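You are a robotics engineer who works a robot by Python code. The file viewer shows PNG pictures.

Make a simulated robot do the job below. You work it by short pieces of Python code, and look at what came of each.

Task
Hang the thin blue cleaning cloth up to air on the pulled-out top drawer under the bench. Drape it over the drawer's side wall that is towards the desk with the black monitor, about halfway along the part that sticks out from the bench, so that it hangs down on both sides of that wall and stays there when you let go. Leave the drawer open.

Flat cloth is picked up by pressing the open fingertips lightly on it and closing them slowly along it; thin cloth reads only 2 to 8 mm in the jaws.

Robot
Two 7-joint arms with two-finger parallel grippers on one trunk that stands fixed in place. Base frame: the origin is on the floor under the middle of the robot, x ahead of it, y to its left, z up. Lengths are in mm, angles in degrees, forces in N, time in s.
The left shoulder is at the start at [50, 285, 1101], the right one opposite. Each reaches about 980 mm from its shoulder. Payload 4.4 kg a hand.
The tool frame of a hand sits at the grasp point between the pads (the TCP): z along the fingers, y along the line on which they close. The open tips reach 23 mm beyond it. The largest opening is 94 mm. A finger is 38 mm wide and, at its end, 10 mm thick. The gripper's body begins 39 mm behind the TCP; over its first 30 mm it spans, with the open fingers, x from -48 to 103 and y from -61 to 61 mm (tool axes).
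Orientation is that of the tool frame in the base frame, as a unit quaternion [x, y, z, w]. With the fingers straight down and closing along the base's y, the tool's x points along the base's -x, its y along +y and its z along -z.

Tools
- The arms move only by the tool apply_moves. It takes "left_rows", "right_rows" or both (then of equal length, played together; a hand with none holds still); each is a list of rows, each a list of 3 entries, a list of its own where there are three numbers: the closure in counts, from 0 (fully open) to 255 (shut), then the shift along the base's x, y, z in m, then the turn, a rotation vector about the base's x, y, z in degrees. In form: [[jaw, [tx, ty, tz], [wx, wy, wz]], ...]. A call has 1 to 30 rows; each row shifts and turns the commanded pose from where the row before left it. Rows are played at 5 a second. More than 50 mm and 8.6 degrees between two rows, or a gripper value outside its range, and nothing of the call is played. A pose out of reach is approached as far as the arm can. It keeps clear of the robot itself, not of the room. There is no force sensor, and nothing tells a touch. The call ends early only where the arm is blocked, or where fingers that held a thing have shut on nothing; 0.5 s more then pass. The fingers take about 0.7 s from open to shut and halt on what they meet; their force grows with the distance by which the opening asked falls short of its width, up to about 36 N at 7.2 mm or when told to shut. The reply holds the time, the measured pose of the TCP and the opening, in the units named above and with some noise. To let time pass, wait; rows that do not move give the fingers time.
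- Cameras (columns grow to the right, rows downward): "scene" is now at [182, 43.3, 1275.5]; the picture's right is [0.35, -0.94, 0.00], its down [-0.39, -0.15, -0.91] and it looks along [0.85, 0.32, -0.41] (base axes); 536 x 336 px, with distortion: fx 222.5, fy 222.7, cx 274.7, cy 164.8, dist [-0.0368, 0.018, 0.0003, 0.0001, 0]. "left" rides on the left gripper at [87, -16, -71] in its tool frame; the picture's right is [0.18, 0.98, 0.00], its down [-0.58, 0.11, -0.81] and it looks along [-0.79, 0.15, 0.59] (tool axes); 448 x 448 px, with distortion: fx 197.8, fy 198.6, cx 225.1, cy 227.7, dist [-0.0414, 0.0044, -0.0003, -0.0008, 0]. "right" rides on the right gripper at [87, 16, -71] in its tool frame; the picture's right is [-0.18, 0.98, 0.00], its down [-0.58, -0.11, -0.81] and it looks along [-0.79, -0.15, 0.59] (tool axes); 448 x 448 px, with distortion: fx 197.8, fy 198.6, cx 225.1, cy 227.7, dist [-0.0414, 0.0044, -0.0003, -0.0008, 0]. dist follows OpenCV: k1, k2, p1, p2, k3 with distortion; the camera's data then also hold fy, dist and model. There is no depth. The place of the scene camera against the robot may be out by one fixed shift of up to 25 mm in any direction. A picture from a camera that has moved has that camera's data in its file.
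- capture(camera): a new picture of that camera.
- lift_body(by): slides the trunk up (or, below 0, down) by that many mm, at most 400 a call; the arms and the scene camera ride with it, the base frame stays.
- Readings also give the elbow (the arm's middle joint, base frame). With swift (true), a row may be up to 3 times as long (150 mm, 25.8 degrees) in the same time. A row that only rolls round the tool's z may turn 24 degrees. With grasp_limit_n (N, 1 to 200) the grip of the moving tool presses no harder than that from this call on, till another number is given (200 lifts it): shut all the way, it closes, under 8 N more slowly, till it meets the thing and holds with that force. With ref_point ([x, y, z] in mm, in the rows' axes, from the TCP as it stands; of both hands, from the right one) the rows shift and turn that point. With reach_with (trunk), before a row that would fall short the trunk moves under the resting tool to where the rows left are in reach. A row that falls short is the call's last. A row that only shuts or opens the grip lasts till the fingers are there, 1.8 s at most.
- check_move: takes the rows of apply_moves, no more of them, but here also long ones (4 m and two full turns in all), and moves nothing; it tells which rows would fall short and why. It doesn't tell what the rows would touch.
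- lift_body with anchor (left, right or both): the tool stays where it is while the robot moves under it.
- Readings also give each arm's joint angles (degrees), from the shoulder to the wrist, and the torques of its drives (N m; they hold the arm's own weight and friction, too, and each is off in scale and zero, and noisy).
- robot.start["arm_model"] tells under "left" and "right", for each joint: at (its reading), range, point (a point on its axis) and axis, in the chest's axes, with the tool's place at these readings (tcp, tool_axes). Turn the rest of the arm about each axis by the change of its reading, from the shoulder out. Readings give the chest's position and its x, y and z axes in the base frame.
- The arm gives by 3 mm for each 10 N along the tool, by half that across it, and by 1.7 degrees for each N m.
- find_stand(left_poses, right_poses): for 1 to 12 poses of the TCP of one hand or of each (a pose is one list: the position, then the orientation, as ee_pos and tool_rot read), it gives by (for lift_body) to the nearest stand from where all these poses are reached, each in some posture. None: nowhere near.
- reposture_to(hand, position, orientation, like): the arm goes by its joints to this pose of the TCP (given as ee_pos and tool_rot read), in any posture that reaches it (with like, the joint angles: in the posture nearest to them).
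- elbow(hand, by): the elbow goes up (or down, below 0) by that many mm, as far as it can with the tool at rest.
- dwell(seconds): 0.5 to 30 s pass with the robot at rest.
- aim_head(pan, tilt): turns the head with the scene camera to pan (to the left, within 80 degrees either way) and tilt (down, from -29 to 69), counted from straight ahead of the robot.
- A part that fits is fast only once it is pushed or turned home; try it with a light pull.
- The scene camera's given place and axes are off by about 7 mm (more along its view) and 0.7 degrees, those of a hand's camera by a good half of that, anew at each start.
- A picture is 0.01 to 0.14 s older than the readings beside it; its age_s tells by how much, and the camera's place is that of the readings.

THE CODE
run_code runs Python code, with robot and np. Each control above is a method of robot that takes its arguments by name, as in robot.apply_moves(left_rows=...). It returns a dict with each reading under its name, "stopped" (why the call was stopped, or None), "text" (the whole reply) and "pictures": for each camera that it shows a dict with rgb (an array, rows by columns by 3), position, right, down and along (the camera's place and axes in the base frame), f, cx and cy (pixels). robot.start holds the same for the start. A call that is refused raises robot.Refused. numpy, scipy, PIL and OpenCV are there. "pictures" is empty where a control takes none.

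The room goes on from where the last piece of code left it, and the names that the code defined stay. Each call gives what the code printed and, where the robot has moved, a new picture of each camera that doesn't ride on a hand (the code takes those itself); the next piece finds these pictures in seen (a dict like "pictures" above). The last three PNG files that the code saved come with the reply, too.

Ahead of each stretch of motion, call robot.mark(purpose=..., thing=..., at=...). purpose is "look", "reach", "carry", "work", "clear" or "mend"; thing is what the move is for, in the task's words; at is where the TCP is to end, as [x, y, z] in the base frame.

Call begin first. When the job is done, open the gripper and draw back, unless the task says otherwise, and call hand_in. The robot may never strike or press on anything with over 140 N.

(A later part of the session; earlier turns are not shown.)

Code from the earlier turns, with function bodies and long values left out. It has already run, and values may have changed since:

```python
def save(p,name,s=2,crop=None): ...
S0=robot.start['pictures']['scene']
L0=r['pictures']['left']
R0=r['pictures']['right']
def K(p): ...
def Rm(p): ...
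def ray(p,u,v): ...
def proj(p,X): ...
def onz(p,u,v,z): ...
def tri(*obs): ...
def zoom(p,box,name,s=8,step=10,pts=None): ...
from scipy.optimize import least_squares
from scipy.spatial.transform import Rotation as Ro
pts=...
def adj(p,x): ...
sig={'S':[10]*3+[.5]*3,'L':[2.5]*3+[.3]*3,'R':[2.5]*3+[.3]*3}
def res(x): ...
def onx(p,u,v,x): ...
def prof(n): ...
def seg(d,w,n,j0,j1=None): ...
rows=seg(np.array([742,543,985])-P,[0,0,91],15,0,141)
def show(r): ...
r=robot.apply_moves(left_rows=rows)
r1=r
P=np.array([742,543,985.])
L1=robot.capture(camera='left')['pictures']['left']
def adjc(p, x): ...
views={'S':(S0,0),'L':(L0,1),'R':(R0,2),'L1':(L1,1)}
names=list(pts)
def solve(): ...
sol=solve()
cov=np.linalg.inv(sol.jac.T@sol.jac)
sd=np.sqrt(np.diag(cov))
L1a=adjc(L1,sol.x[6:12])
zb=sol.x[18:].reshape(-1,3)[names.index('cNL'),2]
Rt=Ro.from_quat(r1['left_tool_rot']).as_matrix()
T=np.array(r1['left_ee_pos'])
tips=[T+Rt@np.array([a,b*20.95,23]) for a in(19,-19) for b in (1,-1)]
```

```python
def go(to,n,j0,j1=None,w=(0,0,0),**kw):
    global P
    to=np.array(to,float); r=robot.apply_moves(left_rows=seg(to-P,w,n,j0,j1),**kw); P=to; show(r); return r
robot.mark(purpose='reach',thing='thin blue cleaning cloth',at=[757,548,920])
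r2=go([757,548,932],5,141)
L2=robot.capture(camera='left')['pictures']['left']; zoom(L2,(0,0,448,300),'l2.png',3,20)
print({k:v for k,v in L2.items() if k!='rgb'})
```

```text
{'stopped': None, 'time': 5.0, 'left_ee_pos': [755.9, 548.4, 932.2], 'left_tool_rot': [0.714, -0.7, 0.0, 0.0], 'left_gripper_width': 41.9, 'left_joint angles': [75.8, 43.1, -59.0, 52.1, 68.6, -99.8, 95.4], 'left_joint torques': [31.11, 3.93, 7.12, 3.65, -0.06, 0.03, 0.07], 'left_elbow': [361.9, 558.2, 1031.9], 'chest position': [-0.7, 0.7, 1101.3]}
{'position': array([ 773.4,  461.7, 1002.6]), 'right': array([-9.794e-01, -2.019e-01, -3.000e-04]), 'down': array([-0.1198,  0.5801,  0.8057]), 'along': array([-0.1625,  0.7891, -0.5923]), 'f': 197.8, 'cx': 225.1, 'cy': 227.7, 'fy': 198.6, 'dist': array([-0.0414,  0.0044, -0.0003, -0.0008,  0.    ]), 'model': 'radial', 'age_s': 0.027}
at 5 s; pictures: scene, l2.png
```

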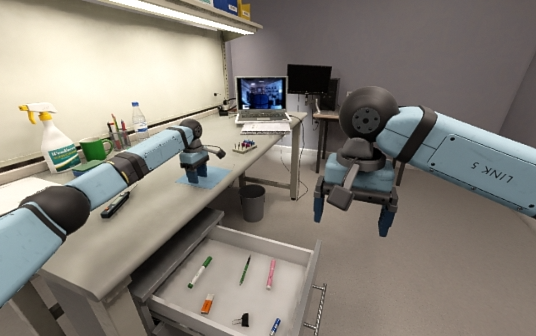

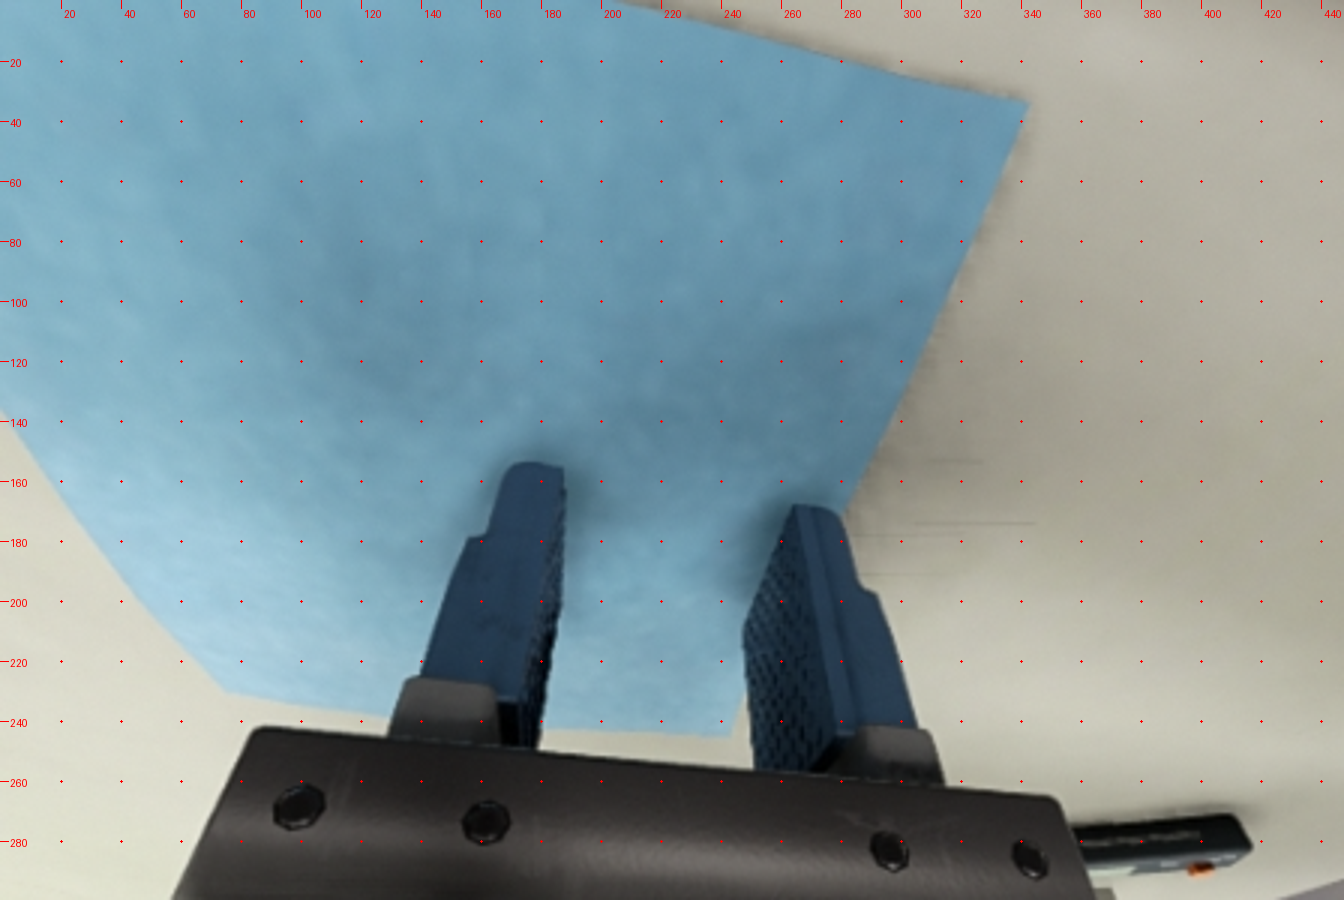

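```python
views['L2']=(L2,1)
pts['cNL']['L2']=(243,244.8); pts['cNR']['L2']=(342.6,33.6); pts['cFL']['L2']=(74.5,229.7); pts['org']['L2']=(400,288.5)
sol=solve()
cov=np.linalg.inv(sol.jac.T@sol.jac); sd=np.sqrt(np.diag(cov))
print(sol.cost,sol.x[:18].reshape(3,6).round(2))
for n,b,s in zip(names,sol.x[18:].reshape(-1,3),sd[18:].reshape(-1,3)): print(n,b.round(1),s.round(1))
L1a=adjc(L1,sol.x[6:12]);L2a=adjc(L2,sol.x[6:12])
for n in('cNL','cNR','cFL'): print(n,tri((L1a,*pts[n]['L1']),(L2a,*pts[n]['L2'])))
print('scratch',tri((L1a,301.5,134.8),(L2a,344.7,173.8)))
rr=[robot.capture(camera='left') for i in range(6)]
print(rr[0].keys())
print(np.mean([q['pictures']['left']['position'] for q in rr],0),[q.get('left_ee_pos') for q in rr])
```

```text
10.8092242336308 [[ 10.95  -7.93 -11.3    0.09   0.24   0.21]
 [  1.12   0.86   1.74  -0.08  -0.19   0.03]
 [  0.32   1.69   2.99  -0.41  -0.24   0.19]]
ptip [770.3 357.3 587.4] [4.4 2.4 6.3]
pend [633.2 330.9 589.2] [2.9 2.1 5.7]
pinkcap [657.7 233.9 591. ] [3.1 2.1 5.8]
pinkband [734.5 249.6 591.4] [4.  2.2 6.1]
batt [570.5 166.3 590.1] [2.5 2.3 5.6]
clip [533.3 259.1 590. ] [2.2 2.  5.3]
eras [556.  400.8 593.8] [2.3 2.1 5.5]
wallfront [799.  111.6 669.6] [16.7  4.1 19.7]
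fp1 [849.6 108.2 680.6] [24.3  4.8 25. ]
fp2 [846.5  93.6 683.2] [24.6  4.3 25.4]
handle [718.4  51.1 616.3] [ 9.4  3.1 14.8]
cab [837.5 510.  717.7] [10.8 10.1 10.6]
cNL [720.8 625.2 898.9] [1.1 1.3 2.4]
cNR [724.6 468.4 898.8] [1.2 1.1 2.4]
twz [457.2 752.3 898.9] [1.8 3.6 3.1]
org [497.4 661.7 918.8] [1.1 0.7 2.4]
cFL [878.5 632.2 898.9] [1.7 1.9 2.4]
cNL (array([721.5, 622.6, 901. ]), [0.4, 0.4])
cNR (array([724.7, 468.3, 899.1]), [0.0, 0.0])
cFL (array([877.1, 630.2, 900.4]), [0.3, 0.3])
scratch (array([678.3, 528.3, 897.8]), [0.0, 0.0])
dict_keys(['stopped', 'text', 'taken', 'pictures'])
[ 773.4  461.7 1002.6] [None, None, None, None, None, None]
at 5 s; pictures: none, as the robot has not moved
```

```python
r3=go([758,548,920],4,141)
L3=robot.capture(camera='left')['pictures']['left']; zoom(L3,(0,0,448,300),'l3.png',3,20)
print(L3['position'])
```

```text
{'stopped': None, 'time': 5.9, 'left_ee_pos': [758.7, 547.2, 925.3], 'left_tool_rot': [0.713, -0.701, 0.0, 0.0], 'left_gripper_width': 41.9, 'left_joint angles': [75.2, 42.8, -58.9, 51.6, 68.4, -99.1, 95.1], 'left_joint torques': [26.26, 3.55, 4.84, 3.22, 0.04, -0.1, 0.04], 'left_elbow': [361.1, 556.6, 1026.9], 'chest position': [-0.4, -0.8, 1100.9]}
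[777.2 461.3 995.4]
at 6 s; pictures: scene, l3.png
```

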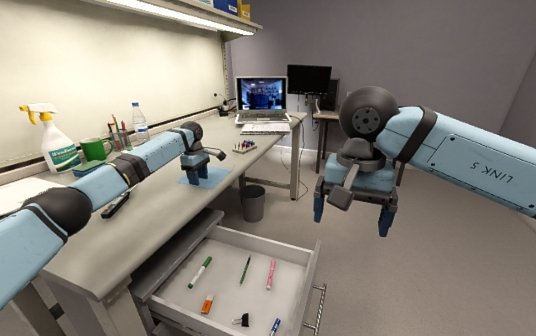

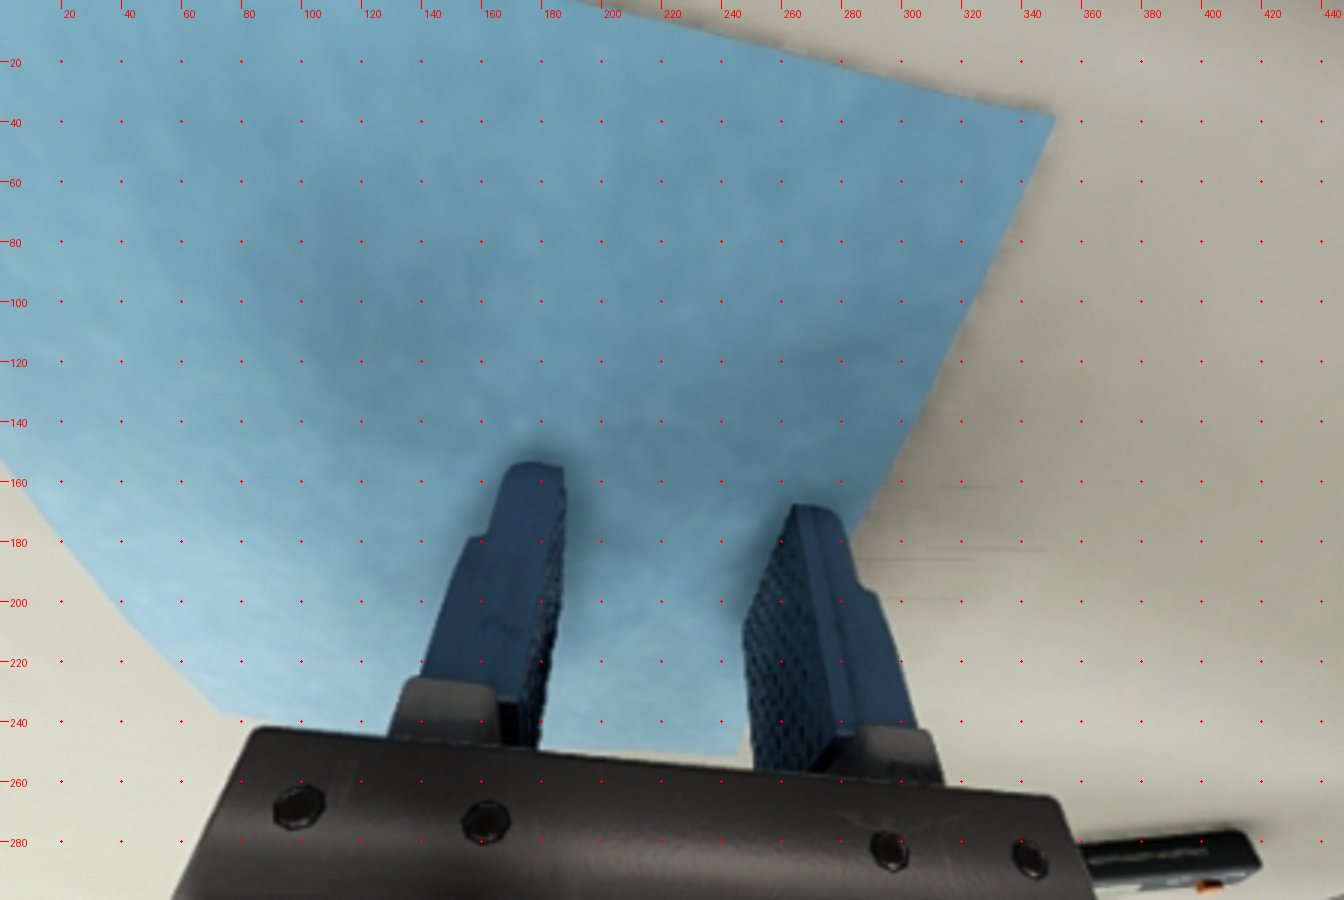

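```python
robot.mark(purpose='reach',thing='thin blue cleaning cloth',at=[758,548,925])
r4=robot.apply_moves(left_rows=[[int(round(j)),[0,0,0],[0,0,0]] for j in np.linspace(141,255,10)[1:]]); show(r4)
L4=robot.capture(camera='left')['pictures']['left']; zoom(L4,(0,0,448,300),'l4.png',3,20)
S4=robot.capture(camera='scene')['pictures']['scene']; zoom(S4,(160,135,250,200),'s4.png',10,10)
```

```text
{'stopped': None, 'time': 8.0, 'left_ee_pos': [759.0, 546.9, 925.2], 'left_tool_rot': [0.712, -0.702, -0.001, 0.001], 'left_gripper_width': 8.5, 'left_joint angles': [75.3, 42.6, -58.9, 51.2, 68.3, -99.3, 94.8], 'left_joint torques': [25.19, 3.14, 4.71, 3.05, 0.08, 0.24, 0.04], 'left_elbow': [362.9, 554.7, 1028.0], 'chest position': [-0.6, -0.9, 1100.7]}
at 8 s; pictures: scene, l4.png, s4.png
```

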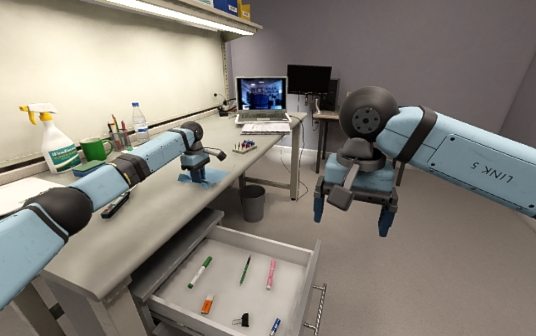

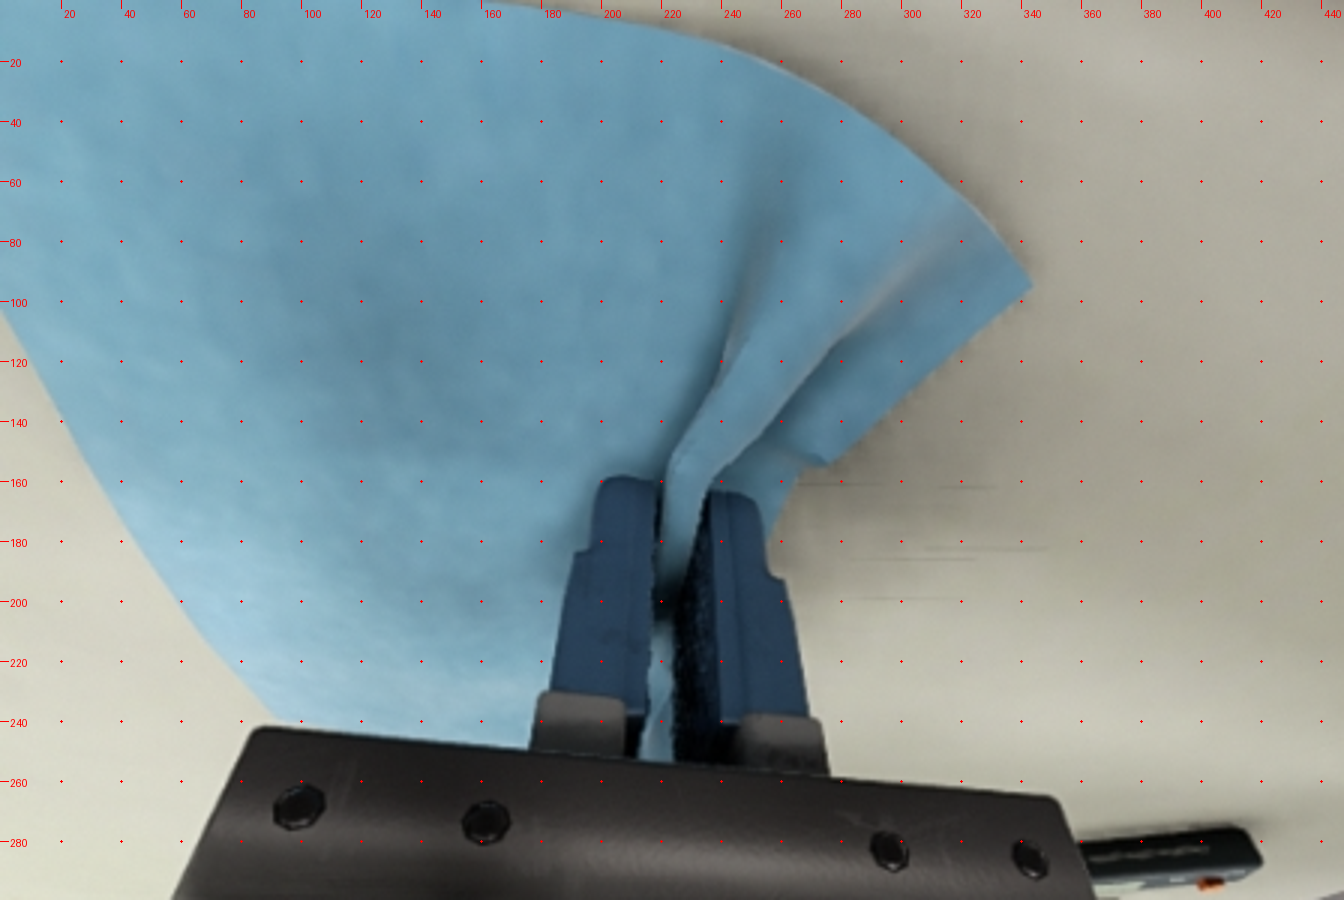

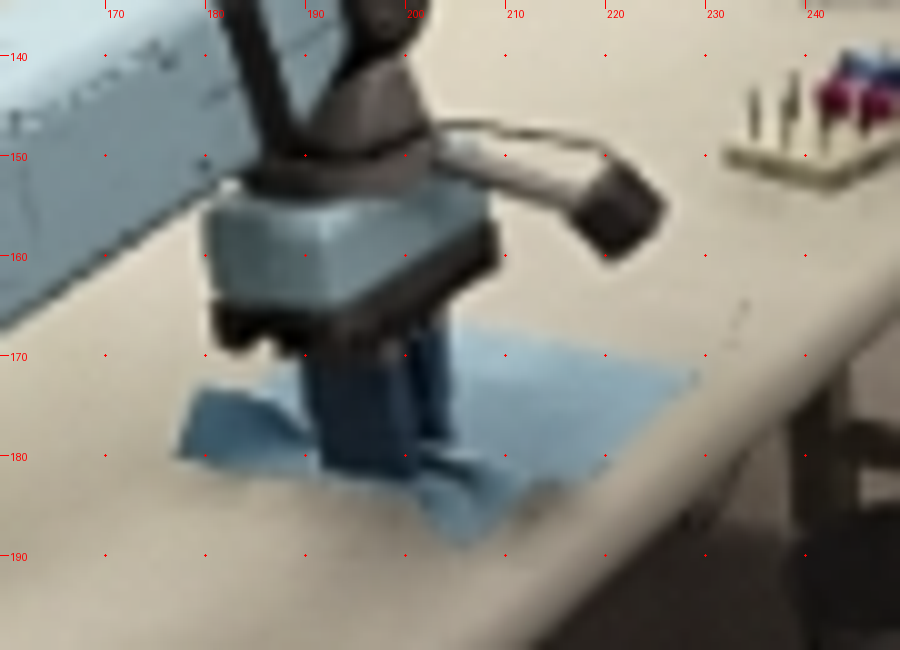

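```python
from scipy.interpolate import CubicSpline
def bez(ctrl,n,j0,j1=None,w=(0,0,0)):
    from math import comb
    C=np.array(ctrl,float); m=len(C)-1; t=np.linspace(0,1,400)
    B=sum(comb(m,i)*((1-t)**(m-i)*t**i)[:,None]*C[i] for i in range(m+1))
    s=np.r_[0,np.cumsum(np.linalg.norm(np.diff(B,axis=0),axis=1))]; s/=s[-1]
    f=prof(n); c=np.r_[0,np.cumsum(f)]; Q=np.array([np.interp(c,s,B[:,k]) for k in range(3)]).T
    j1=j0 if j1 is None else j1
    return [[int(round(j0+(j1-j0)*c[i+1])),list((Q[i+1]-Q[i])/1000),list(np.array(w,float)*f[i])] for i in range(n)]
robot.mark(purpose='carry',thing='thin blue cleaning cloth',at=[790,530,1045])
r5=robot.apply_moves(left_rows=bez([P,[758,548,990],[790,530,1045]],8,255)); P=np.array([790,530,1045.]); show(r5)
L5=robot.capture(camera='left')['pictures']['left']; zoom(L5,(0,0,448,300),'l5.png',3,20)
S5=robot.capture(camera='scene')['pictures']['scene']; zoom(S5,(160,115,250,200),'s5.png',10,10)
```

```text
{'stopped': None, 'time': 10.0, 'left_ee_pos': [791.6, 529.7, 1044.3], 'left_tool_rot': [0.713, -0.701, 0.0, 0.002], 'left_gripper_width': 8.5, 'left_joint angles': [88.6, 34.7, -60.3, 38.1, 65.9, -106.6, 90.5], 'left_joint torques': [33.09, 0.8, 5.04, 4.68, -0.06, -0.06, 0.05], 'left_elbow': [405.2, 512.5, 1103.2], 'chest position': [-0.3, -0.3, 1100.1]}
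at 10 s; pictures: scene, l5.png, s5.png
```

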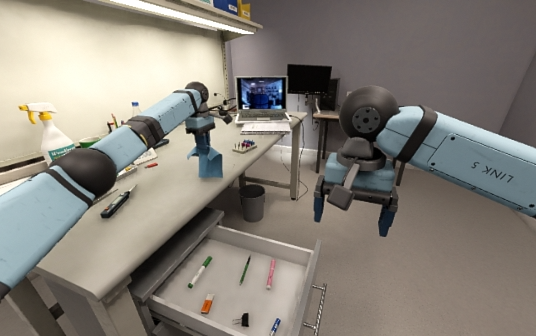

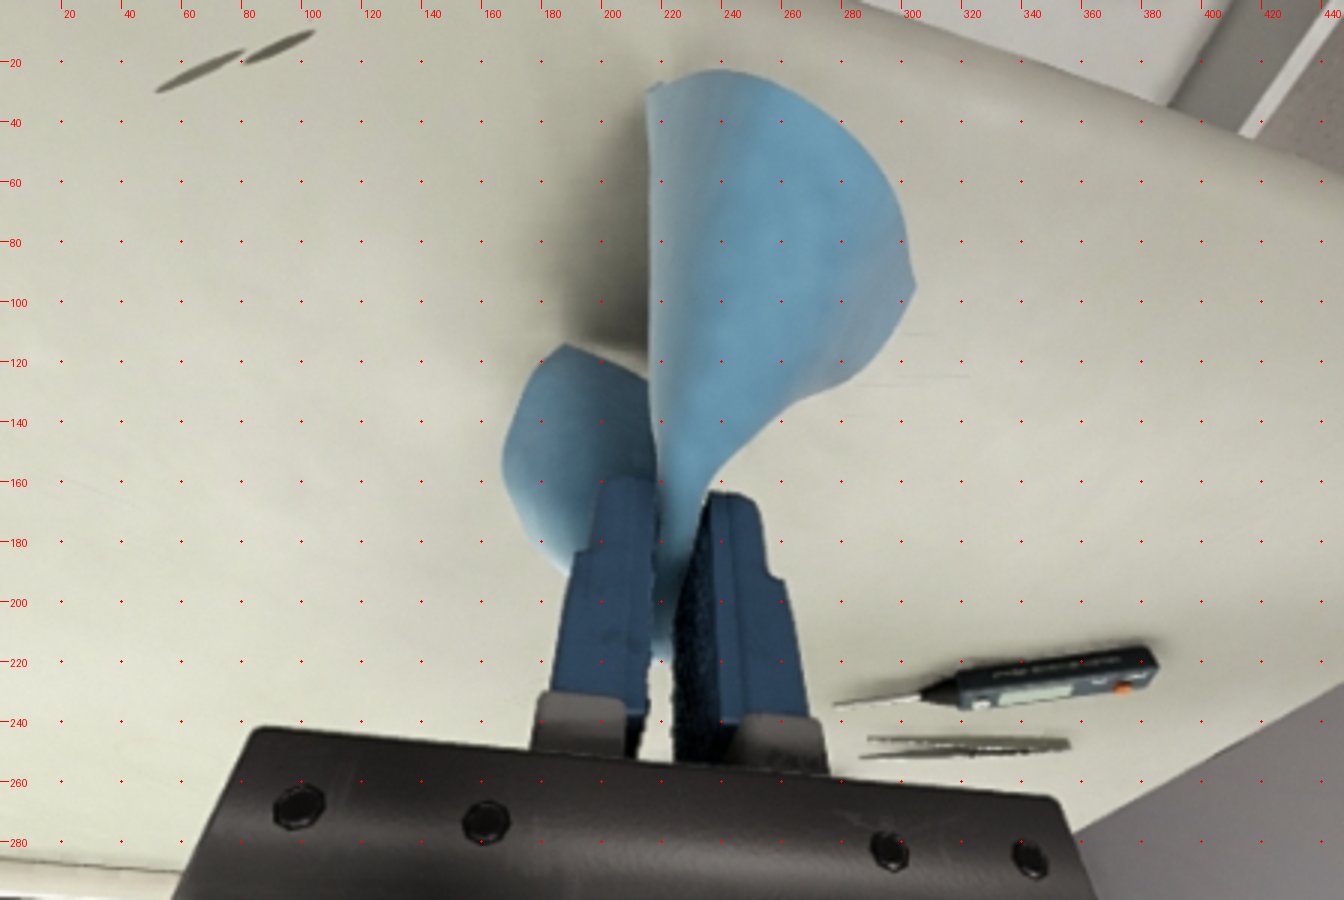

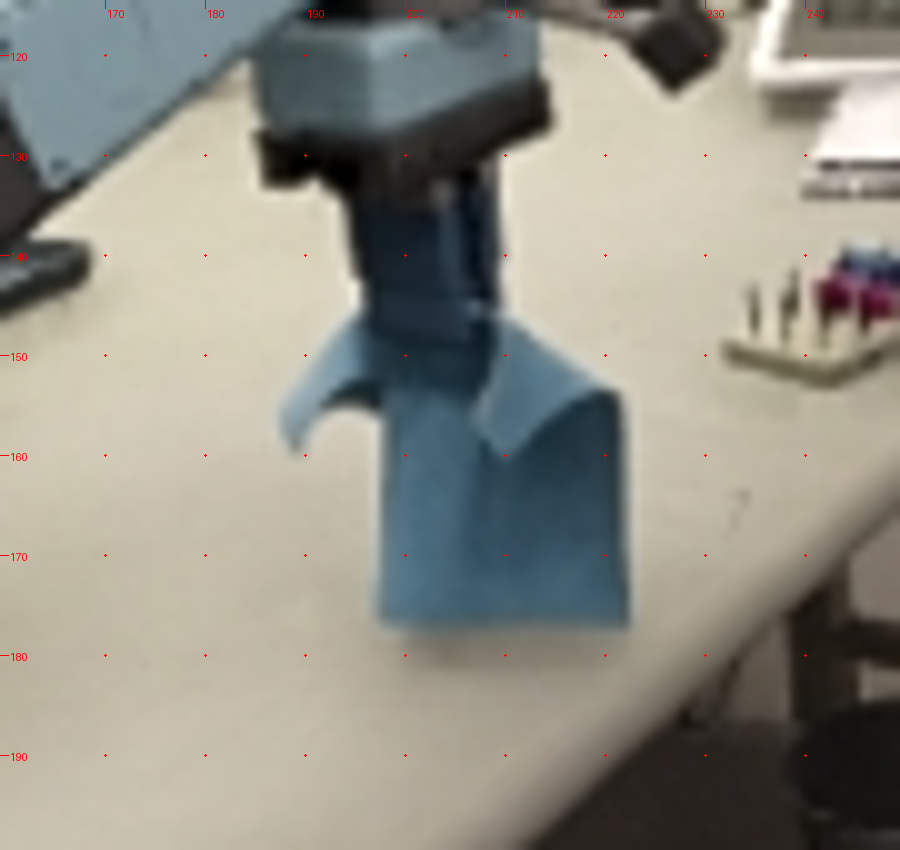

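```python
def solve():
    X0=np.array([tri(*[(views[c][0],*uv) for c,uv in pts[n].items()])[0] for n in names])
    sg=np.r_[sig['S'],sig['L'],sig['R']]
    def res(x):
        r=list(x[:18]/sg); cs={c:adjc(p,x[6*i:6*i+6]) for c,(p,i) in views.items()}
        X=x[18:].reshape(-1,3)
        for n,Q in zip(names,X):
            for c,uv in pts[n].items(): r+=list((proj(cs[c],Q)[0]-uv)/.6)
        z=lambda n:X[names.index(n),2]
        r+=[(z('cNL')-z('cNR'))/.5,(z('cNL')-z('cFL'))/.5,(z('cNL')-z('twz'))/2,(z('cNL')-901)/1]
        return np.array(r)
    return least_squares(res,np.r_[np.zeros(18),X0.ravel()])
sol=solve(); print(sol.cost,sol.x[:18].reshape(3,6).round(2))
for n,b in zip(names,sol.x[18:].reshape(-1,3)): print(n,b.round(1))
aS=lambda p:adjc(p,sol.x[:6]); aL=lambda p:adjc(p,sol.x[6:12]); aR=lambda p:adjc(p,sol.x[12:18])
Sa,La,Ra=aS(S0),aL(L0),aR(R0)
print('floor junction')
for p,uv in [(Ra,(279,146)),(Ra,(360,133.3)),(Ra,(438,121.8)),(La,(147,171)),(La,(206,178.3)),(Sa,(211,239)),(Sa,(305,265.7))]: print(onz(p,*uv,586).round(1))
for z in (660,666):
  print('top',z)
  for p,uv in [(Ra,(278,164)),(Ra,(360,152.2)),(Ra,(430,142.3)),(La,(147,187.7)),(La,(204,195)),(Sa,(217,225.5)),(Sa,(270,239.8)),(Sa,(311,251))]: print('  ',onz(p,*uv,z).round(1))
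print('NR corner',tri((aS(S5),210,160.3),(aL(L5),305,95)))
print('FR corner',tri((aS(S5),222.3,177.2),(aL(L5),219,27)))
for z in (905,915,925):
    X=onz(aL(L5),188,114,z); print('FL',X.round(1),proj(aS(S5),X), onz(aL(L5),215,126,z).round(1))
AM=robot.start['arm_model']['left']
def fk(q,chest=(0,0,1101)):
    R=np.eye(3);t=np.zeros(3);out=[]
    for a,b,p,ax in zip(q,AM['at'],AM['point'],AM['axis']):
        p=np.array(p);out.append(R@p+t+chest)
        Ri=Ro.from_rotvec(np.radians(a-b)*np.array(ax)).as_matrix()
        t=t+R@(p-Ri@p);R=R@Ri
    return R@np.array(AM['tcp'])+t+chest,R@np.array(AM['tool_axes']).T,np.array(out)
print(fk(r5['left_joint angles']))
R5=robot.capture(camera='right')['pictures']['right']; save(R5,'r5.png')
```

```text
11.134009866475841 [[ 10.94  -9.17 -11.48   0.11   0.23   0.22]
 [  1.27   2.11   0.97  -0.1   -0.21   0.03]
 [  0.43   2.03   2.78  -0.44  -0.21   0.23]]
ptip [770.2 357.4 589.3]
pend [633.2 331.  591. ]
pinkcap [657.6 234.1 593. ]
pinkband [734.4 249.7 593.4]
batt [570.5 166.5 592.1]
clip [533.5 259.3 591.8]
eras [556.2 400.9 595.4]
wallfront [796.9 111.6 673.4]
fp1 [846.6 108.2 685.1]
fp2 [843.5  93.6 687.6]
handle [717.5  51.6 619.2]
cab [837.6 510.2 719.1]
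cNL [720.8 625.  900.7]
cNR [724.5 468.5 900.6]
twz [457.2 752.  900.7]
org [497.5 661.7 920.4]
cFL [878.1 632.  900.7]
floor junction
[795.1 135.8 586. ]
[794.6 371.5 586. ]
[794.2 586.1 586. ]
[796.3 248.9 586. ]
[792.  455.6 586. ]
[791.6 560.9 586. ]
[795.6 136.7 586. ]
top 660
   [803.7 121.1 660. ]
   [804.2 345.6 660. ]
   [803.5 527.1 660. ]
   [803.5 265.2 660. ]
   [803.1 454.3 660. ]
   [805.2 528.9 660. ]
   [805.2 284.1 660. ]
   [803.5 120.2 660. ]
top 666
   [799. 120. 666.]
   [799.5 341.8 666. ]
   [798.8 521.  666. ]
   [797.5 267.3 666. ]
   [797.1 454.1 666. ]
   [799.3 524.1 666. ]
   [799.2 281.7 666. ]
   [797.6 119.4 666. ]
NR corner (array([754. , 480. , 991.8]), [0.2, 0.2])
FR corner (array([806.1, 474. , 902.7]), [0.3, 0.3])
FL [826.3 544.3 905. ] [[209.82563802 171.57067981]] [797.1 551.3 905. ]
FL [825.4 539.7 915. ] [[210.37662861 169.54334541]] [797.6 546.4 915. ]
FL [824.5 535.  925. ] [[210.9362104  167.48583968]] [798.1 541.4 925. ]
(array([ 790.57147971,  530.91912372, 1045.28199176]), array([[ 0.01622622, -0.99986274, -0.00335268],
       [-0.99986768, -0.01622225, -0.00120891],
       [ 0.00115437,  0.00337185, -0.99999365]]), array([[  50.        ,  209.4       , 1101.        ],
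       [  50.        ,  285.        , 1101.        ],
       [ 153.52722136,  356.71148594, 1098.49456167],
       [ 405.28494855,  509.82044872, 1102.21239971],
       [ 530.23035222,  529.13339438, 1130.50950609],
       [ 791.09998534,  531.11864395, 1207.28100669],
       [ 790.91951739,  531.04830508, 1152.28134775]]))
at 12 s; pictures: r5.png
```

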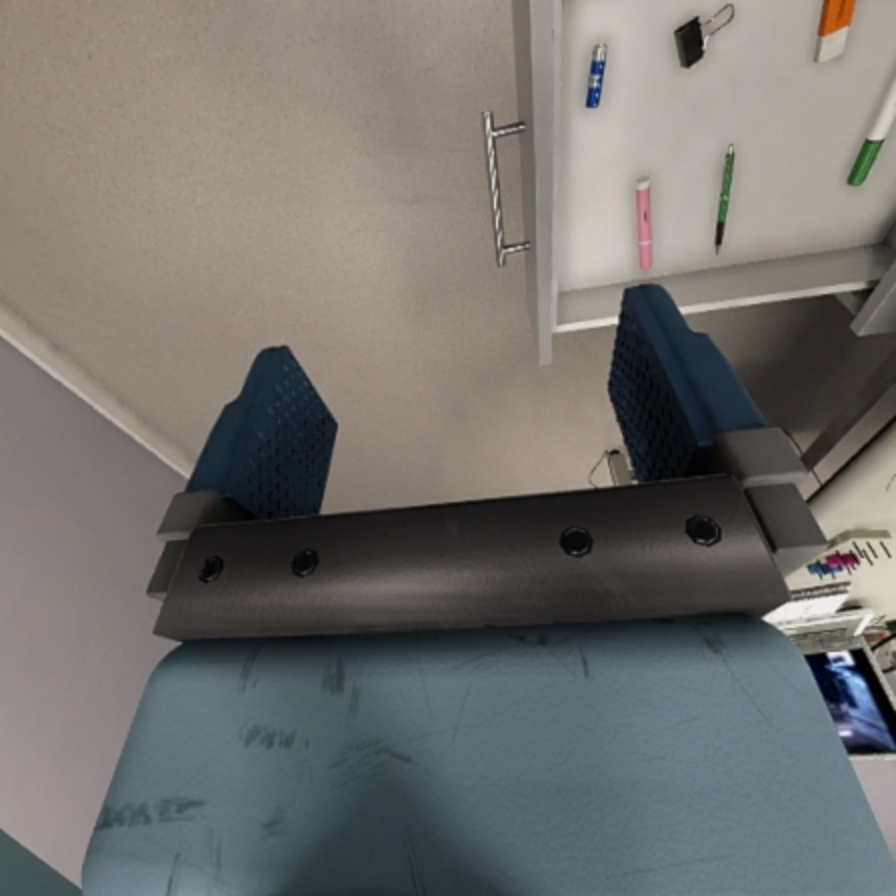

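```python
robot.mark(purpose='carry',thing='thin blue cleaning cloth',at=[825,292,850])
T=np.array([825,292,850.])
rows=bez([P,[792,500,1095],[805,310,1095],[822,292,960],T],17,255,w=(0,0,-1))
print(robot.check_move(left_rows=rows)['text'])
r6=robot.apply_moves(left_rows=rows); P=T; show(r6)
L6=robot.capture(camera='left')['pictures']['left']; zoom(L6,(0,0,448,300),'l6.png',3,20)
S6=robot.capture(camera='scene')['pictures']['scene']; zoom(S6,(205,160,325,270),'s6.png',9,10)
R6=robot.capture(camera='right')['pictures']['right']; zoom(R6,(250,100,448,280),'r6.png',5,10)
```

```text
every row is in reach
{'stopped': None, 'time': 16.2, 'left_ee_pos': [826.1, 292.4, 849.1], 'left_tool_rot': [-0.707, 0.708, 0.001, -0.002], 'left_gripper_width': 8.5, 'left_joint angles': [74.3, 18.6, -62.5, 41.4, 63.5, -93.1, 108.4], 'left_joint torques': [35.88, 0.83, 5.37, 4.69, 0.09, -0.1, 0.0], 'left_elbow': [442.6, 403.1, 1000.7], 'chest position': [-0.4, -0.2, 1100.3]}
at 17 s; pictures: scene, l6.png, s6.png, r6.png
```

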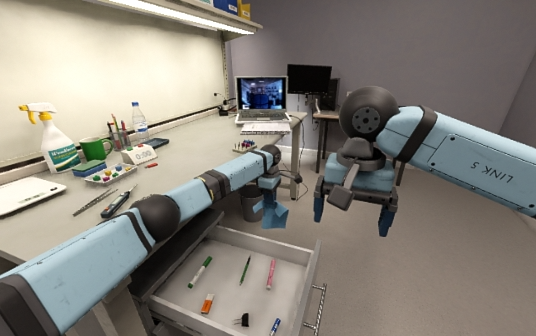

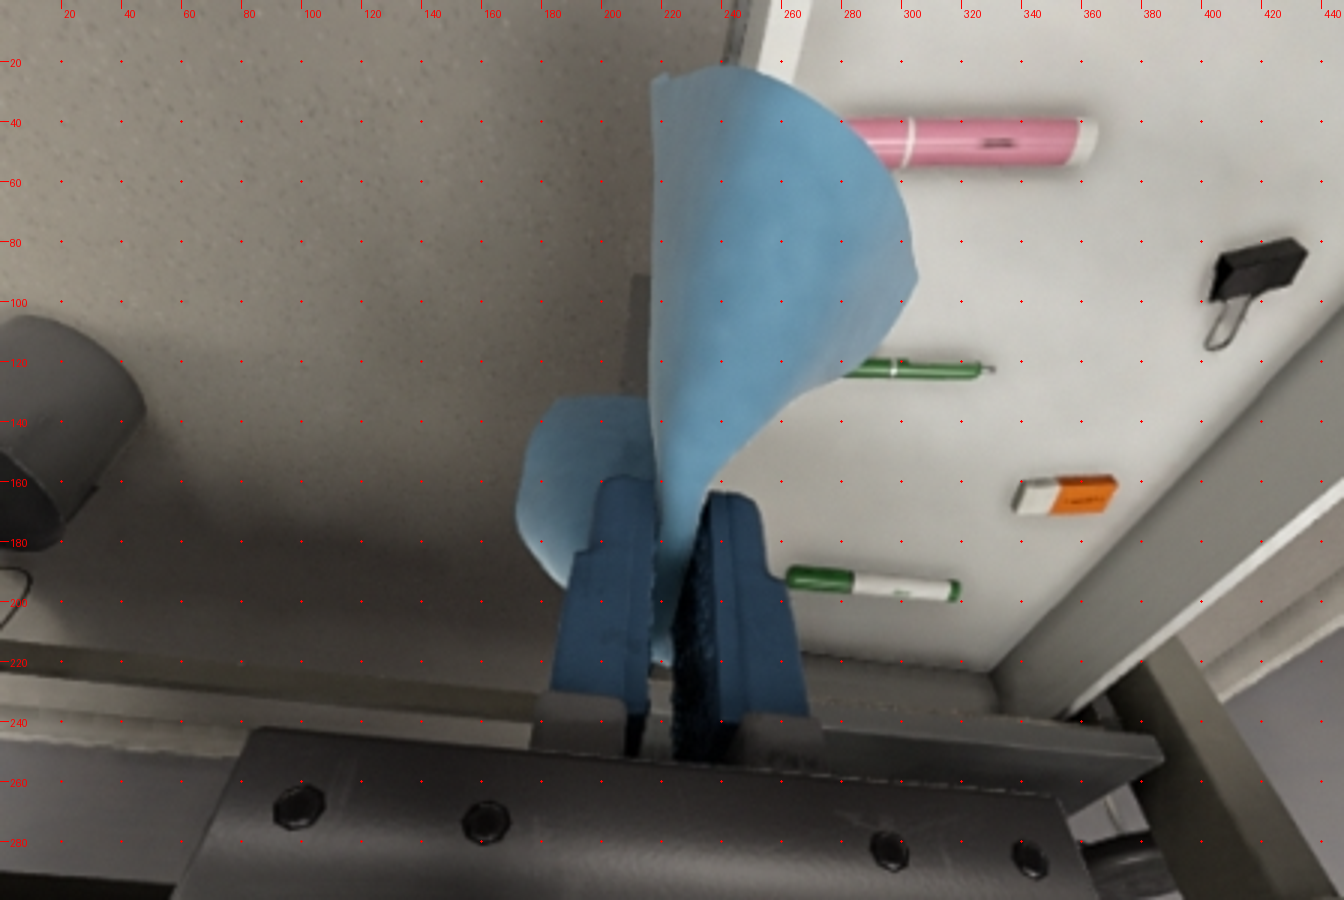

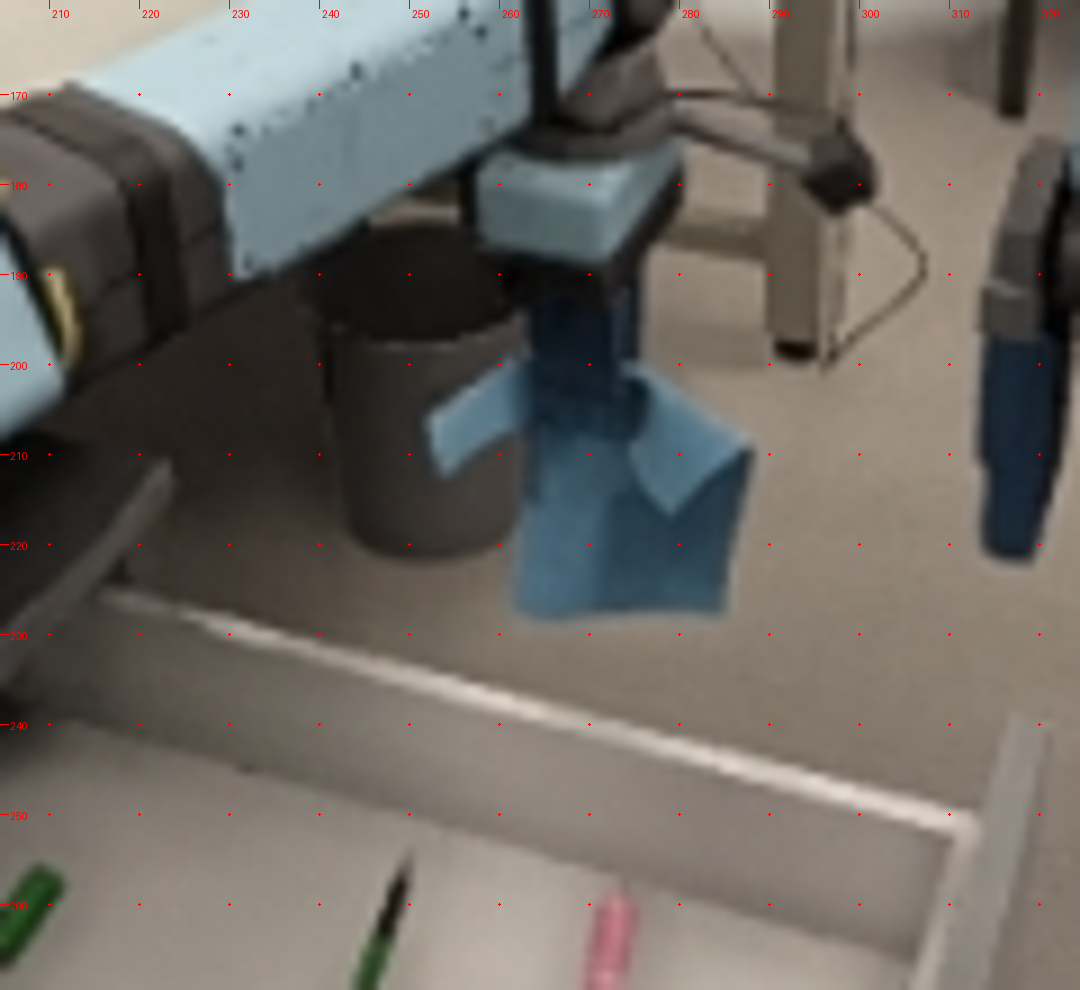

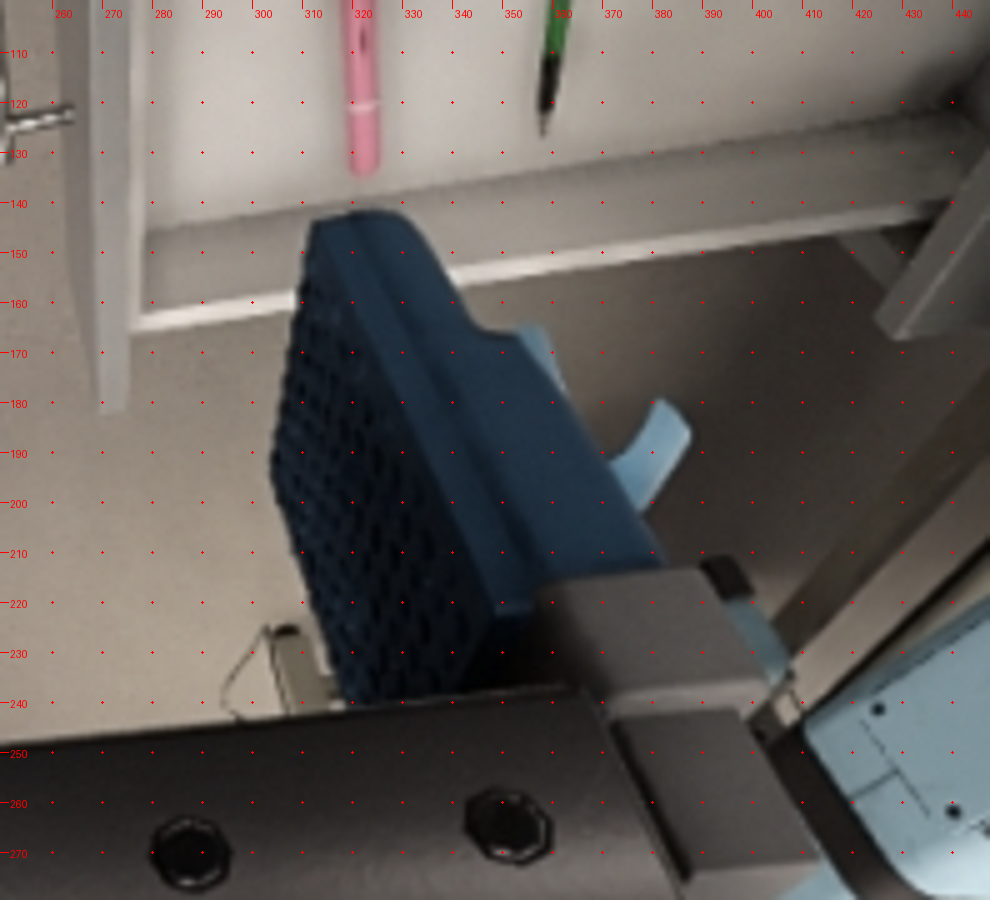

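```python
views['L6']=(L6,1)
pts['pinkband']['L6']=(302.8,46.5); pts['pinkcap']['L6']=(362,46.5); pts['pend']['L6']=(331.5,122.7); pts['eras']['L6']=(346,165.3); pts['clip']['L6']=(419,88.5)
sol=solve(); print(sol.cost,sol.x[:18].reshape(3,6).round(2))
for n,b in zip(names,sol.x[18:].reshape(-1,3)): print(n,b.round(1))
Sa,La,Ra=aS(S0),aL(L0),aR(R0); L6a=aL(L6)
for z in (660,666,672):
  print('top',z)
  for p,uv in [(Ra,(278,164)),(Ra,(360,152.2)),(La,(147,187.7)),(Sa,(270,239.8)),(L6a,(256.5,0)),(L6a,(271,0)),(L6a,(251.5,22)),(L6a,(264.5,26)),(L6a,(242.5,0))]: print('  ',onz(p,*uv,z).round(1))
print('NR corner',tri((aS(S6),278.8,216.7),(L6a,305.7,92)))
print('FR corner',tri((aS(S6),284.8,227.7),(L6a,221,23.5)))
print('NL',tri((aS(S6),253.5,212.3),(aR(R6),381.5,179)))
print('fold bottom',tri((aS(S6),261.7,228),(aR(R6),357.5,164.7)), onz(aS(S6),263,228.3,712))
for z in (700,710,720):
    X=onz(L6a,187,132,z); print('FL',X.round(1),proj(aS(S6),X), onz(L6a,215,132,z).round(1))
```

```text
14.41955503981572 [[ 12.6  -10.26 -12.76   0.06   0.21   0.16]
 [  1.65   1.53   0.39  -0.18  -0.35   0.03]
 [ -0.36   1.66   3.45  -0.52  -0.25   0.16]]
ptip [771.  355.8 588.5]
pend [634.9 330.5 588.2]
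pinkcap [657.2 232.1 594.1]
pinkband [732.7 247.5 596.1]
batt [571.1 164.7 591. ]
clip [534.4 257.1 589.4]
eras [557.5 400.4 592.3]
wallfront [795.8 109.7 675.2]
fp1 [844.4 106.1 687.7]
fp2 [841.1  91.6 690.5]
handle [718.   49.7 619.2]
cab [839.4 510.1 717. ]
cNL [721.1 624.4 900.8]
cNR [724.6 467.9 900.7]
twz [457.1 751.2 900.8]
org [497.8 661.6 920.2]
cFL [878.6 631.3 900.8]
top 660
   [804.  119.4 660. ]
   [804.1 343.5 660. ]
   [803.9 263.5 660. ]
   [805.5 282.5 660. ]
   [809.3 217.  660. ]
   [796.6 214.5 660. ]
   [809.8 231.8 660. ]
   [796.8 232.1 660. ]
   [821.6 219.3 660. ]
top 666
   [799.3 118.4 666. ]
   [799.4 339.7 666. ]
   [798.  265.7 666. ]
   [799.5 280.1 666. ]
   [810.1 216.7 666. ]
   [797.6 214.3 666. ]
   [810.5 231.1 666. ]
   [797.8 231.5 666. ]
   [822. 219. 666.]
top 672
   [794.6 117.3 672. ]
   [794.7 335.8 672. ]
   [792.  267.8 672. ]
   [793.6 277.7 672. ]
   [810.8 216.4 672. ]
   [798.6 214.1 672. ]
   [811.2 230.5 672. ]
   [798.8 230.9 672. ]
   [822.5 218.6 672. ]
NR corner (array([787.7, 240.1, 796.3]), [0.3, 0.3])
FR corner (array([838.3, 232.3, 709.1]), [0.4, 0.4])
NL (array([796.8, 344.4, 780.7]), [1.3, 1.3])
fold bottom (array([797.8, 313.3, 716.3]), [0.3, 0.3]) [802.23796337 309.79169321 712.        ]
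FL [862.2 329.7 700. ] [[264.35547427 220.38058739]] [830.4 324.  700. ]
FL [861.2 324.  710. ] [[265.46688571 218.87337885]] [830.9 318.7 710. ]
FL [860.3 318.4 720. ] [[266.5951633  217.34312125]] [831.3 313.3 720. ]
at 17 s; pictures: none, as the robot has not moved
```

```python
T=np.array([846,292,768.])
robot.mark(purpose='carry',thing='thin blue cleaning cloth',at=list(T))
r=robot.elbow(hand='left',by=140); show(r)
rows=bez([P,[848,292,830],T],7,255,w=(0,-10,0))
c=robot.check_move(left_rows=rows)['text']; print(c)
if r['left_elbow'][2]>1080 and c.startswith('every'):
    r7=robot.apply_moves(left_rows=rows); P=T; show(r7)
def look(tag):
    L=robot.capture(camera='left')['pictures']['left']; zoom(L,(0,0,448,300),f'l{tag}.png',3,20)
    S=robot.capture(camera='scene')['pictures']['scene']; zoom(S,(205,175,325,285),f's{tag}.png',9,10)
    R=robot.capture(camera='right')['pictures']['right']; zoom(R,(250,80,448,240),f'r{tag}.png',5,10)
    return L,S,R
L7,S7,R7=look(7)
```

```text
{'stopped': None, 'time': 19.4, 'left_ee_pos': [825.9, 292.1, 848.8], 'left_tool_rot': [-0.707, 0.708, 0.001, -0.002], 'left_gripper_width': 8.5, 'left_joint angles': [90.3, 19.5, -110.3, 41.5, 105.6, -77.3, 110.0], 'left_joint torques': [35.59, 0.12, 5.81, -2.22, -0.03, -0.02, 0.05], 'left_elbow': [449.0, 409.1, 1097.6], 'chest position': [-0.4, -0.2, 1100.3]}
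every row is in reach
{'stopped': None, 'time': 21.2, 'left_ee_pos': [846.3, 293.5, 768.1], 'left_tool_rot': [-0.703, 0.706, -0.06, 0.061], 'left_gripper_width': 8.5, 'left_joint angles': [83.8, 18.1, -110.9, 38.3, 101.0, -62.0, 110.2], 'left_joint torques': [36.14, 1.08, 5.42, -2.16, -0.13, 0.05, 0.1], 'left_elbow': [450.2, 397.5, 1050.3], 'chest position': [1.2, 0.6, 1100.7]}
at 22 s; pictures: scene, l7.png, s7.png, r7.png
```

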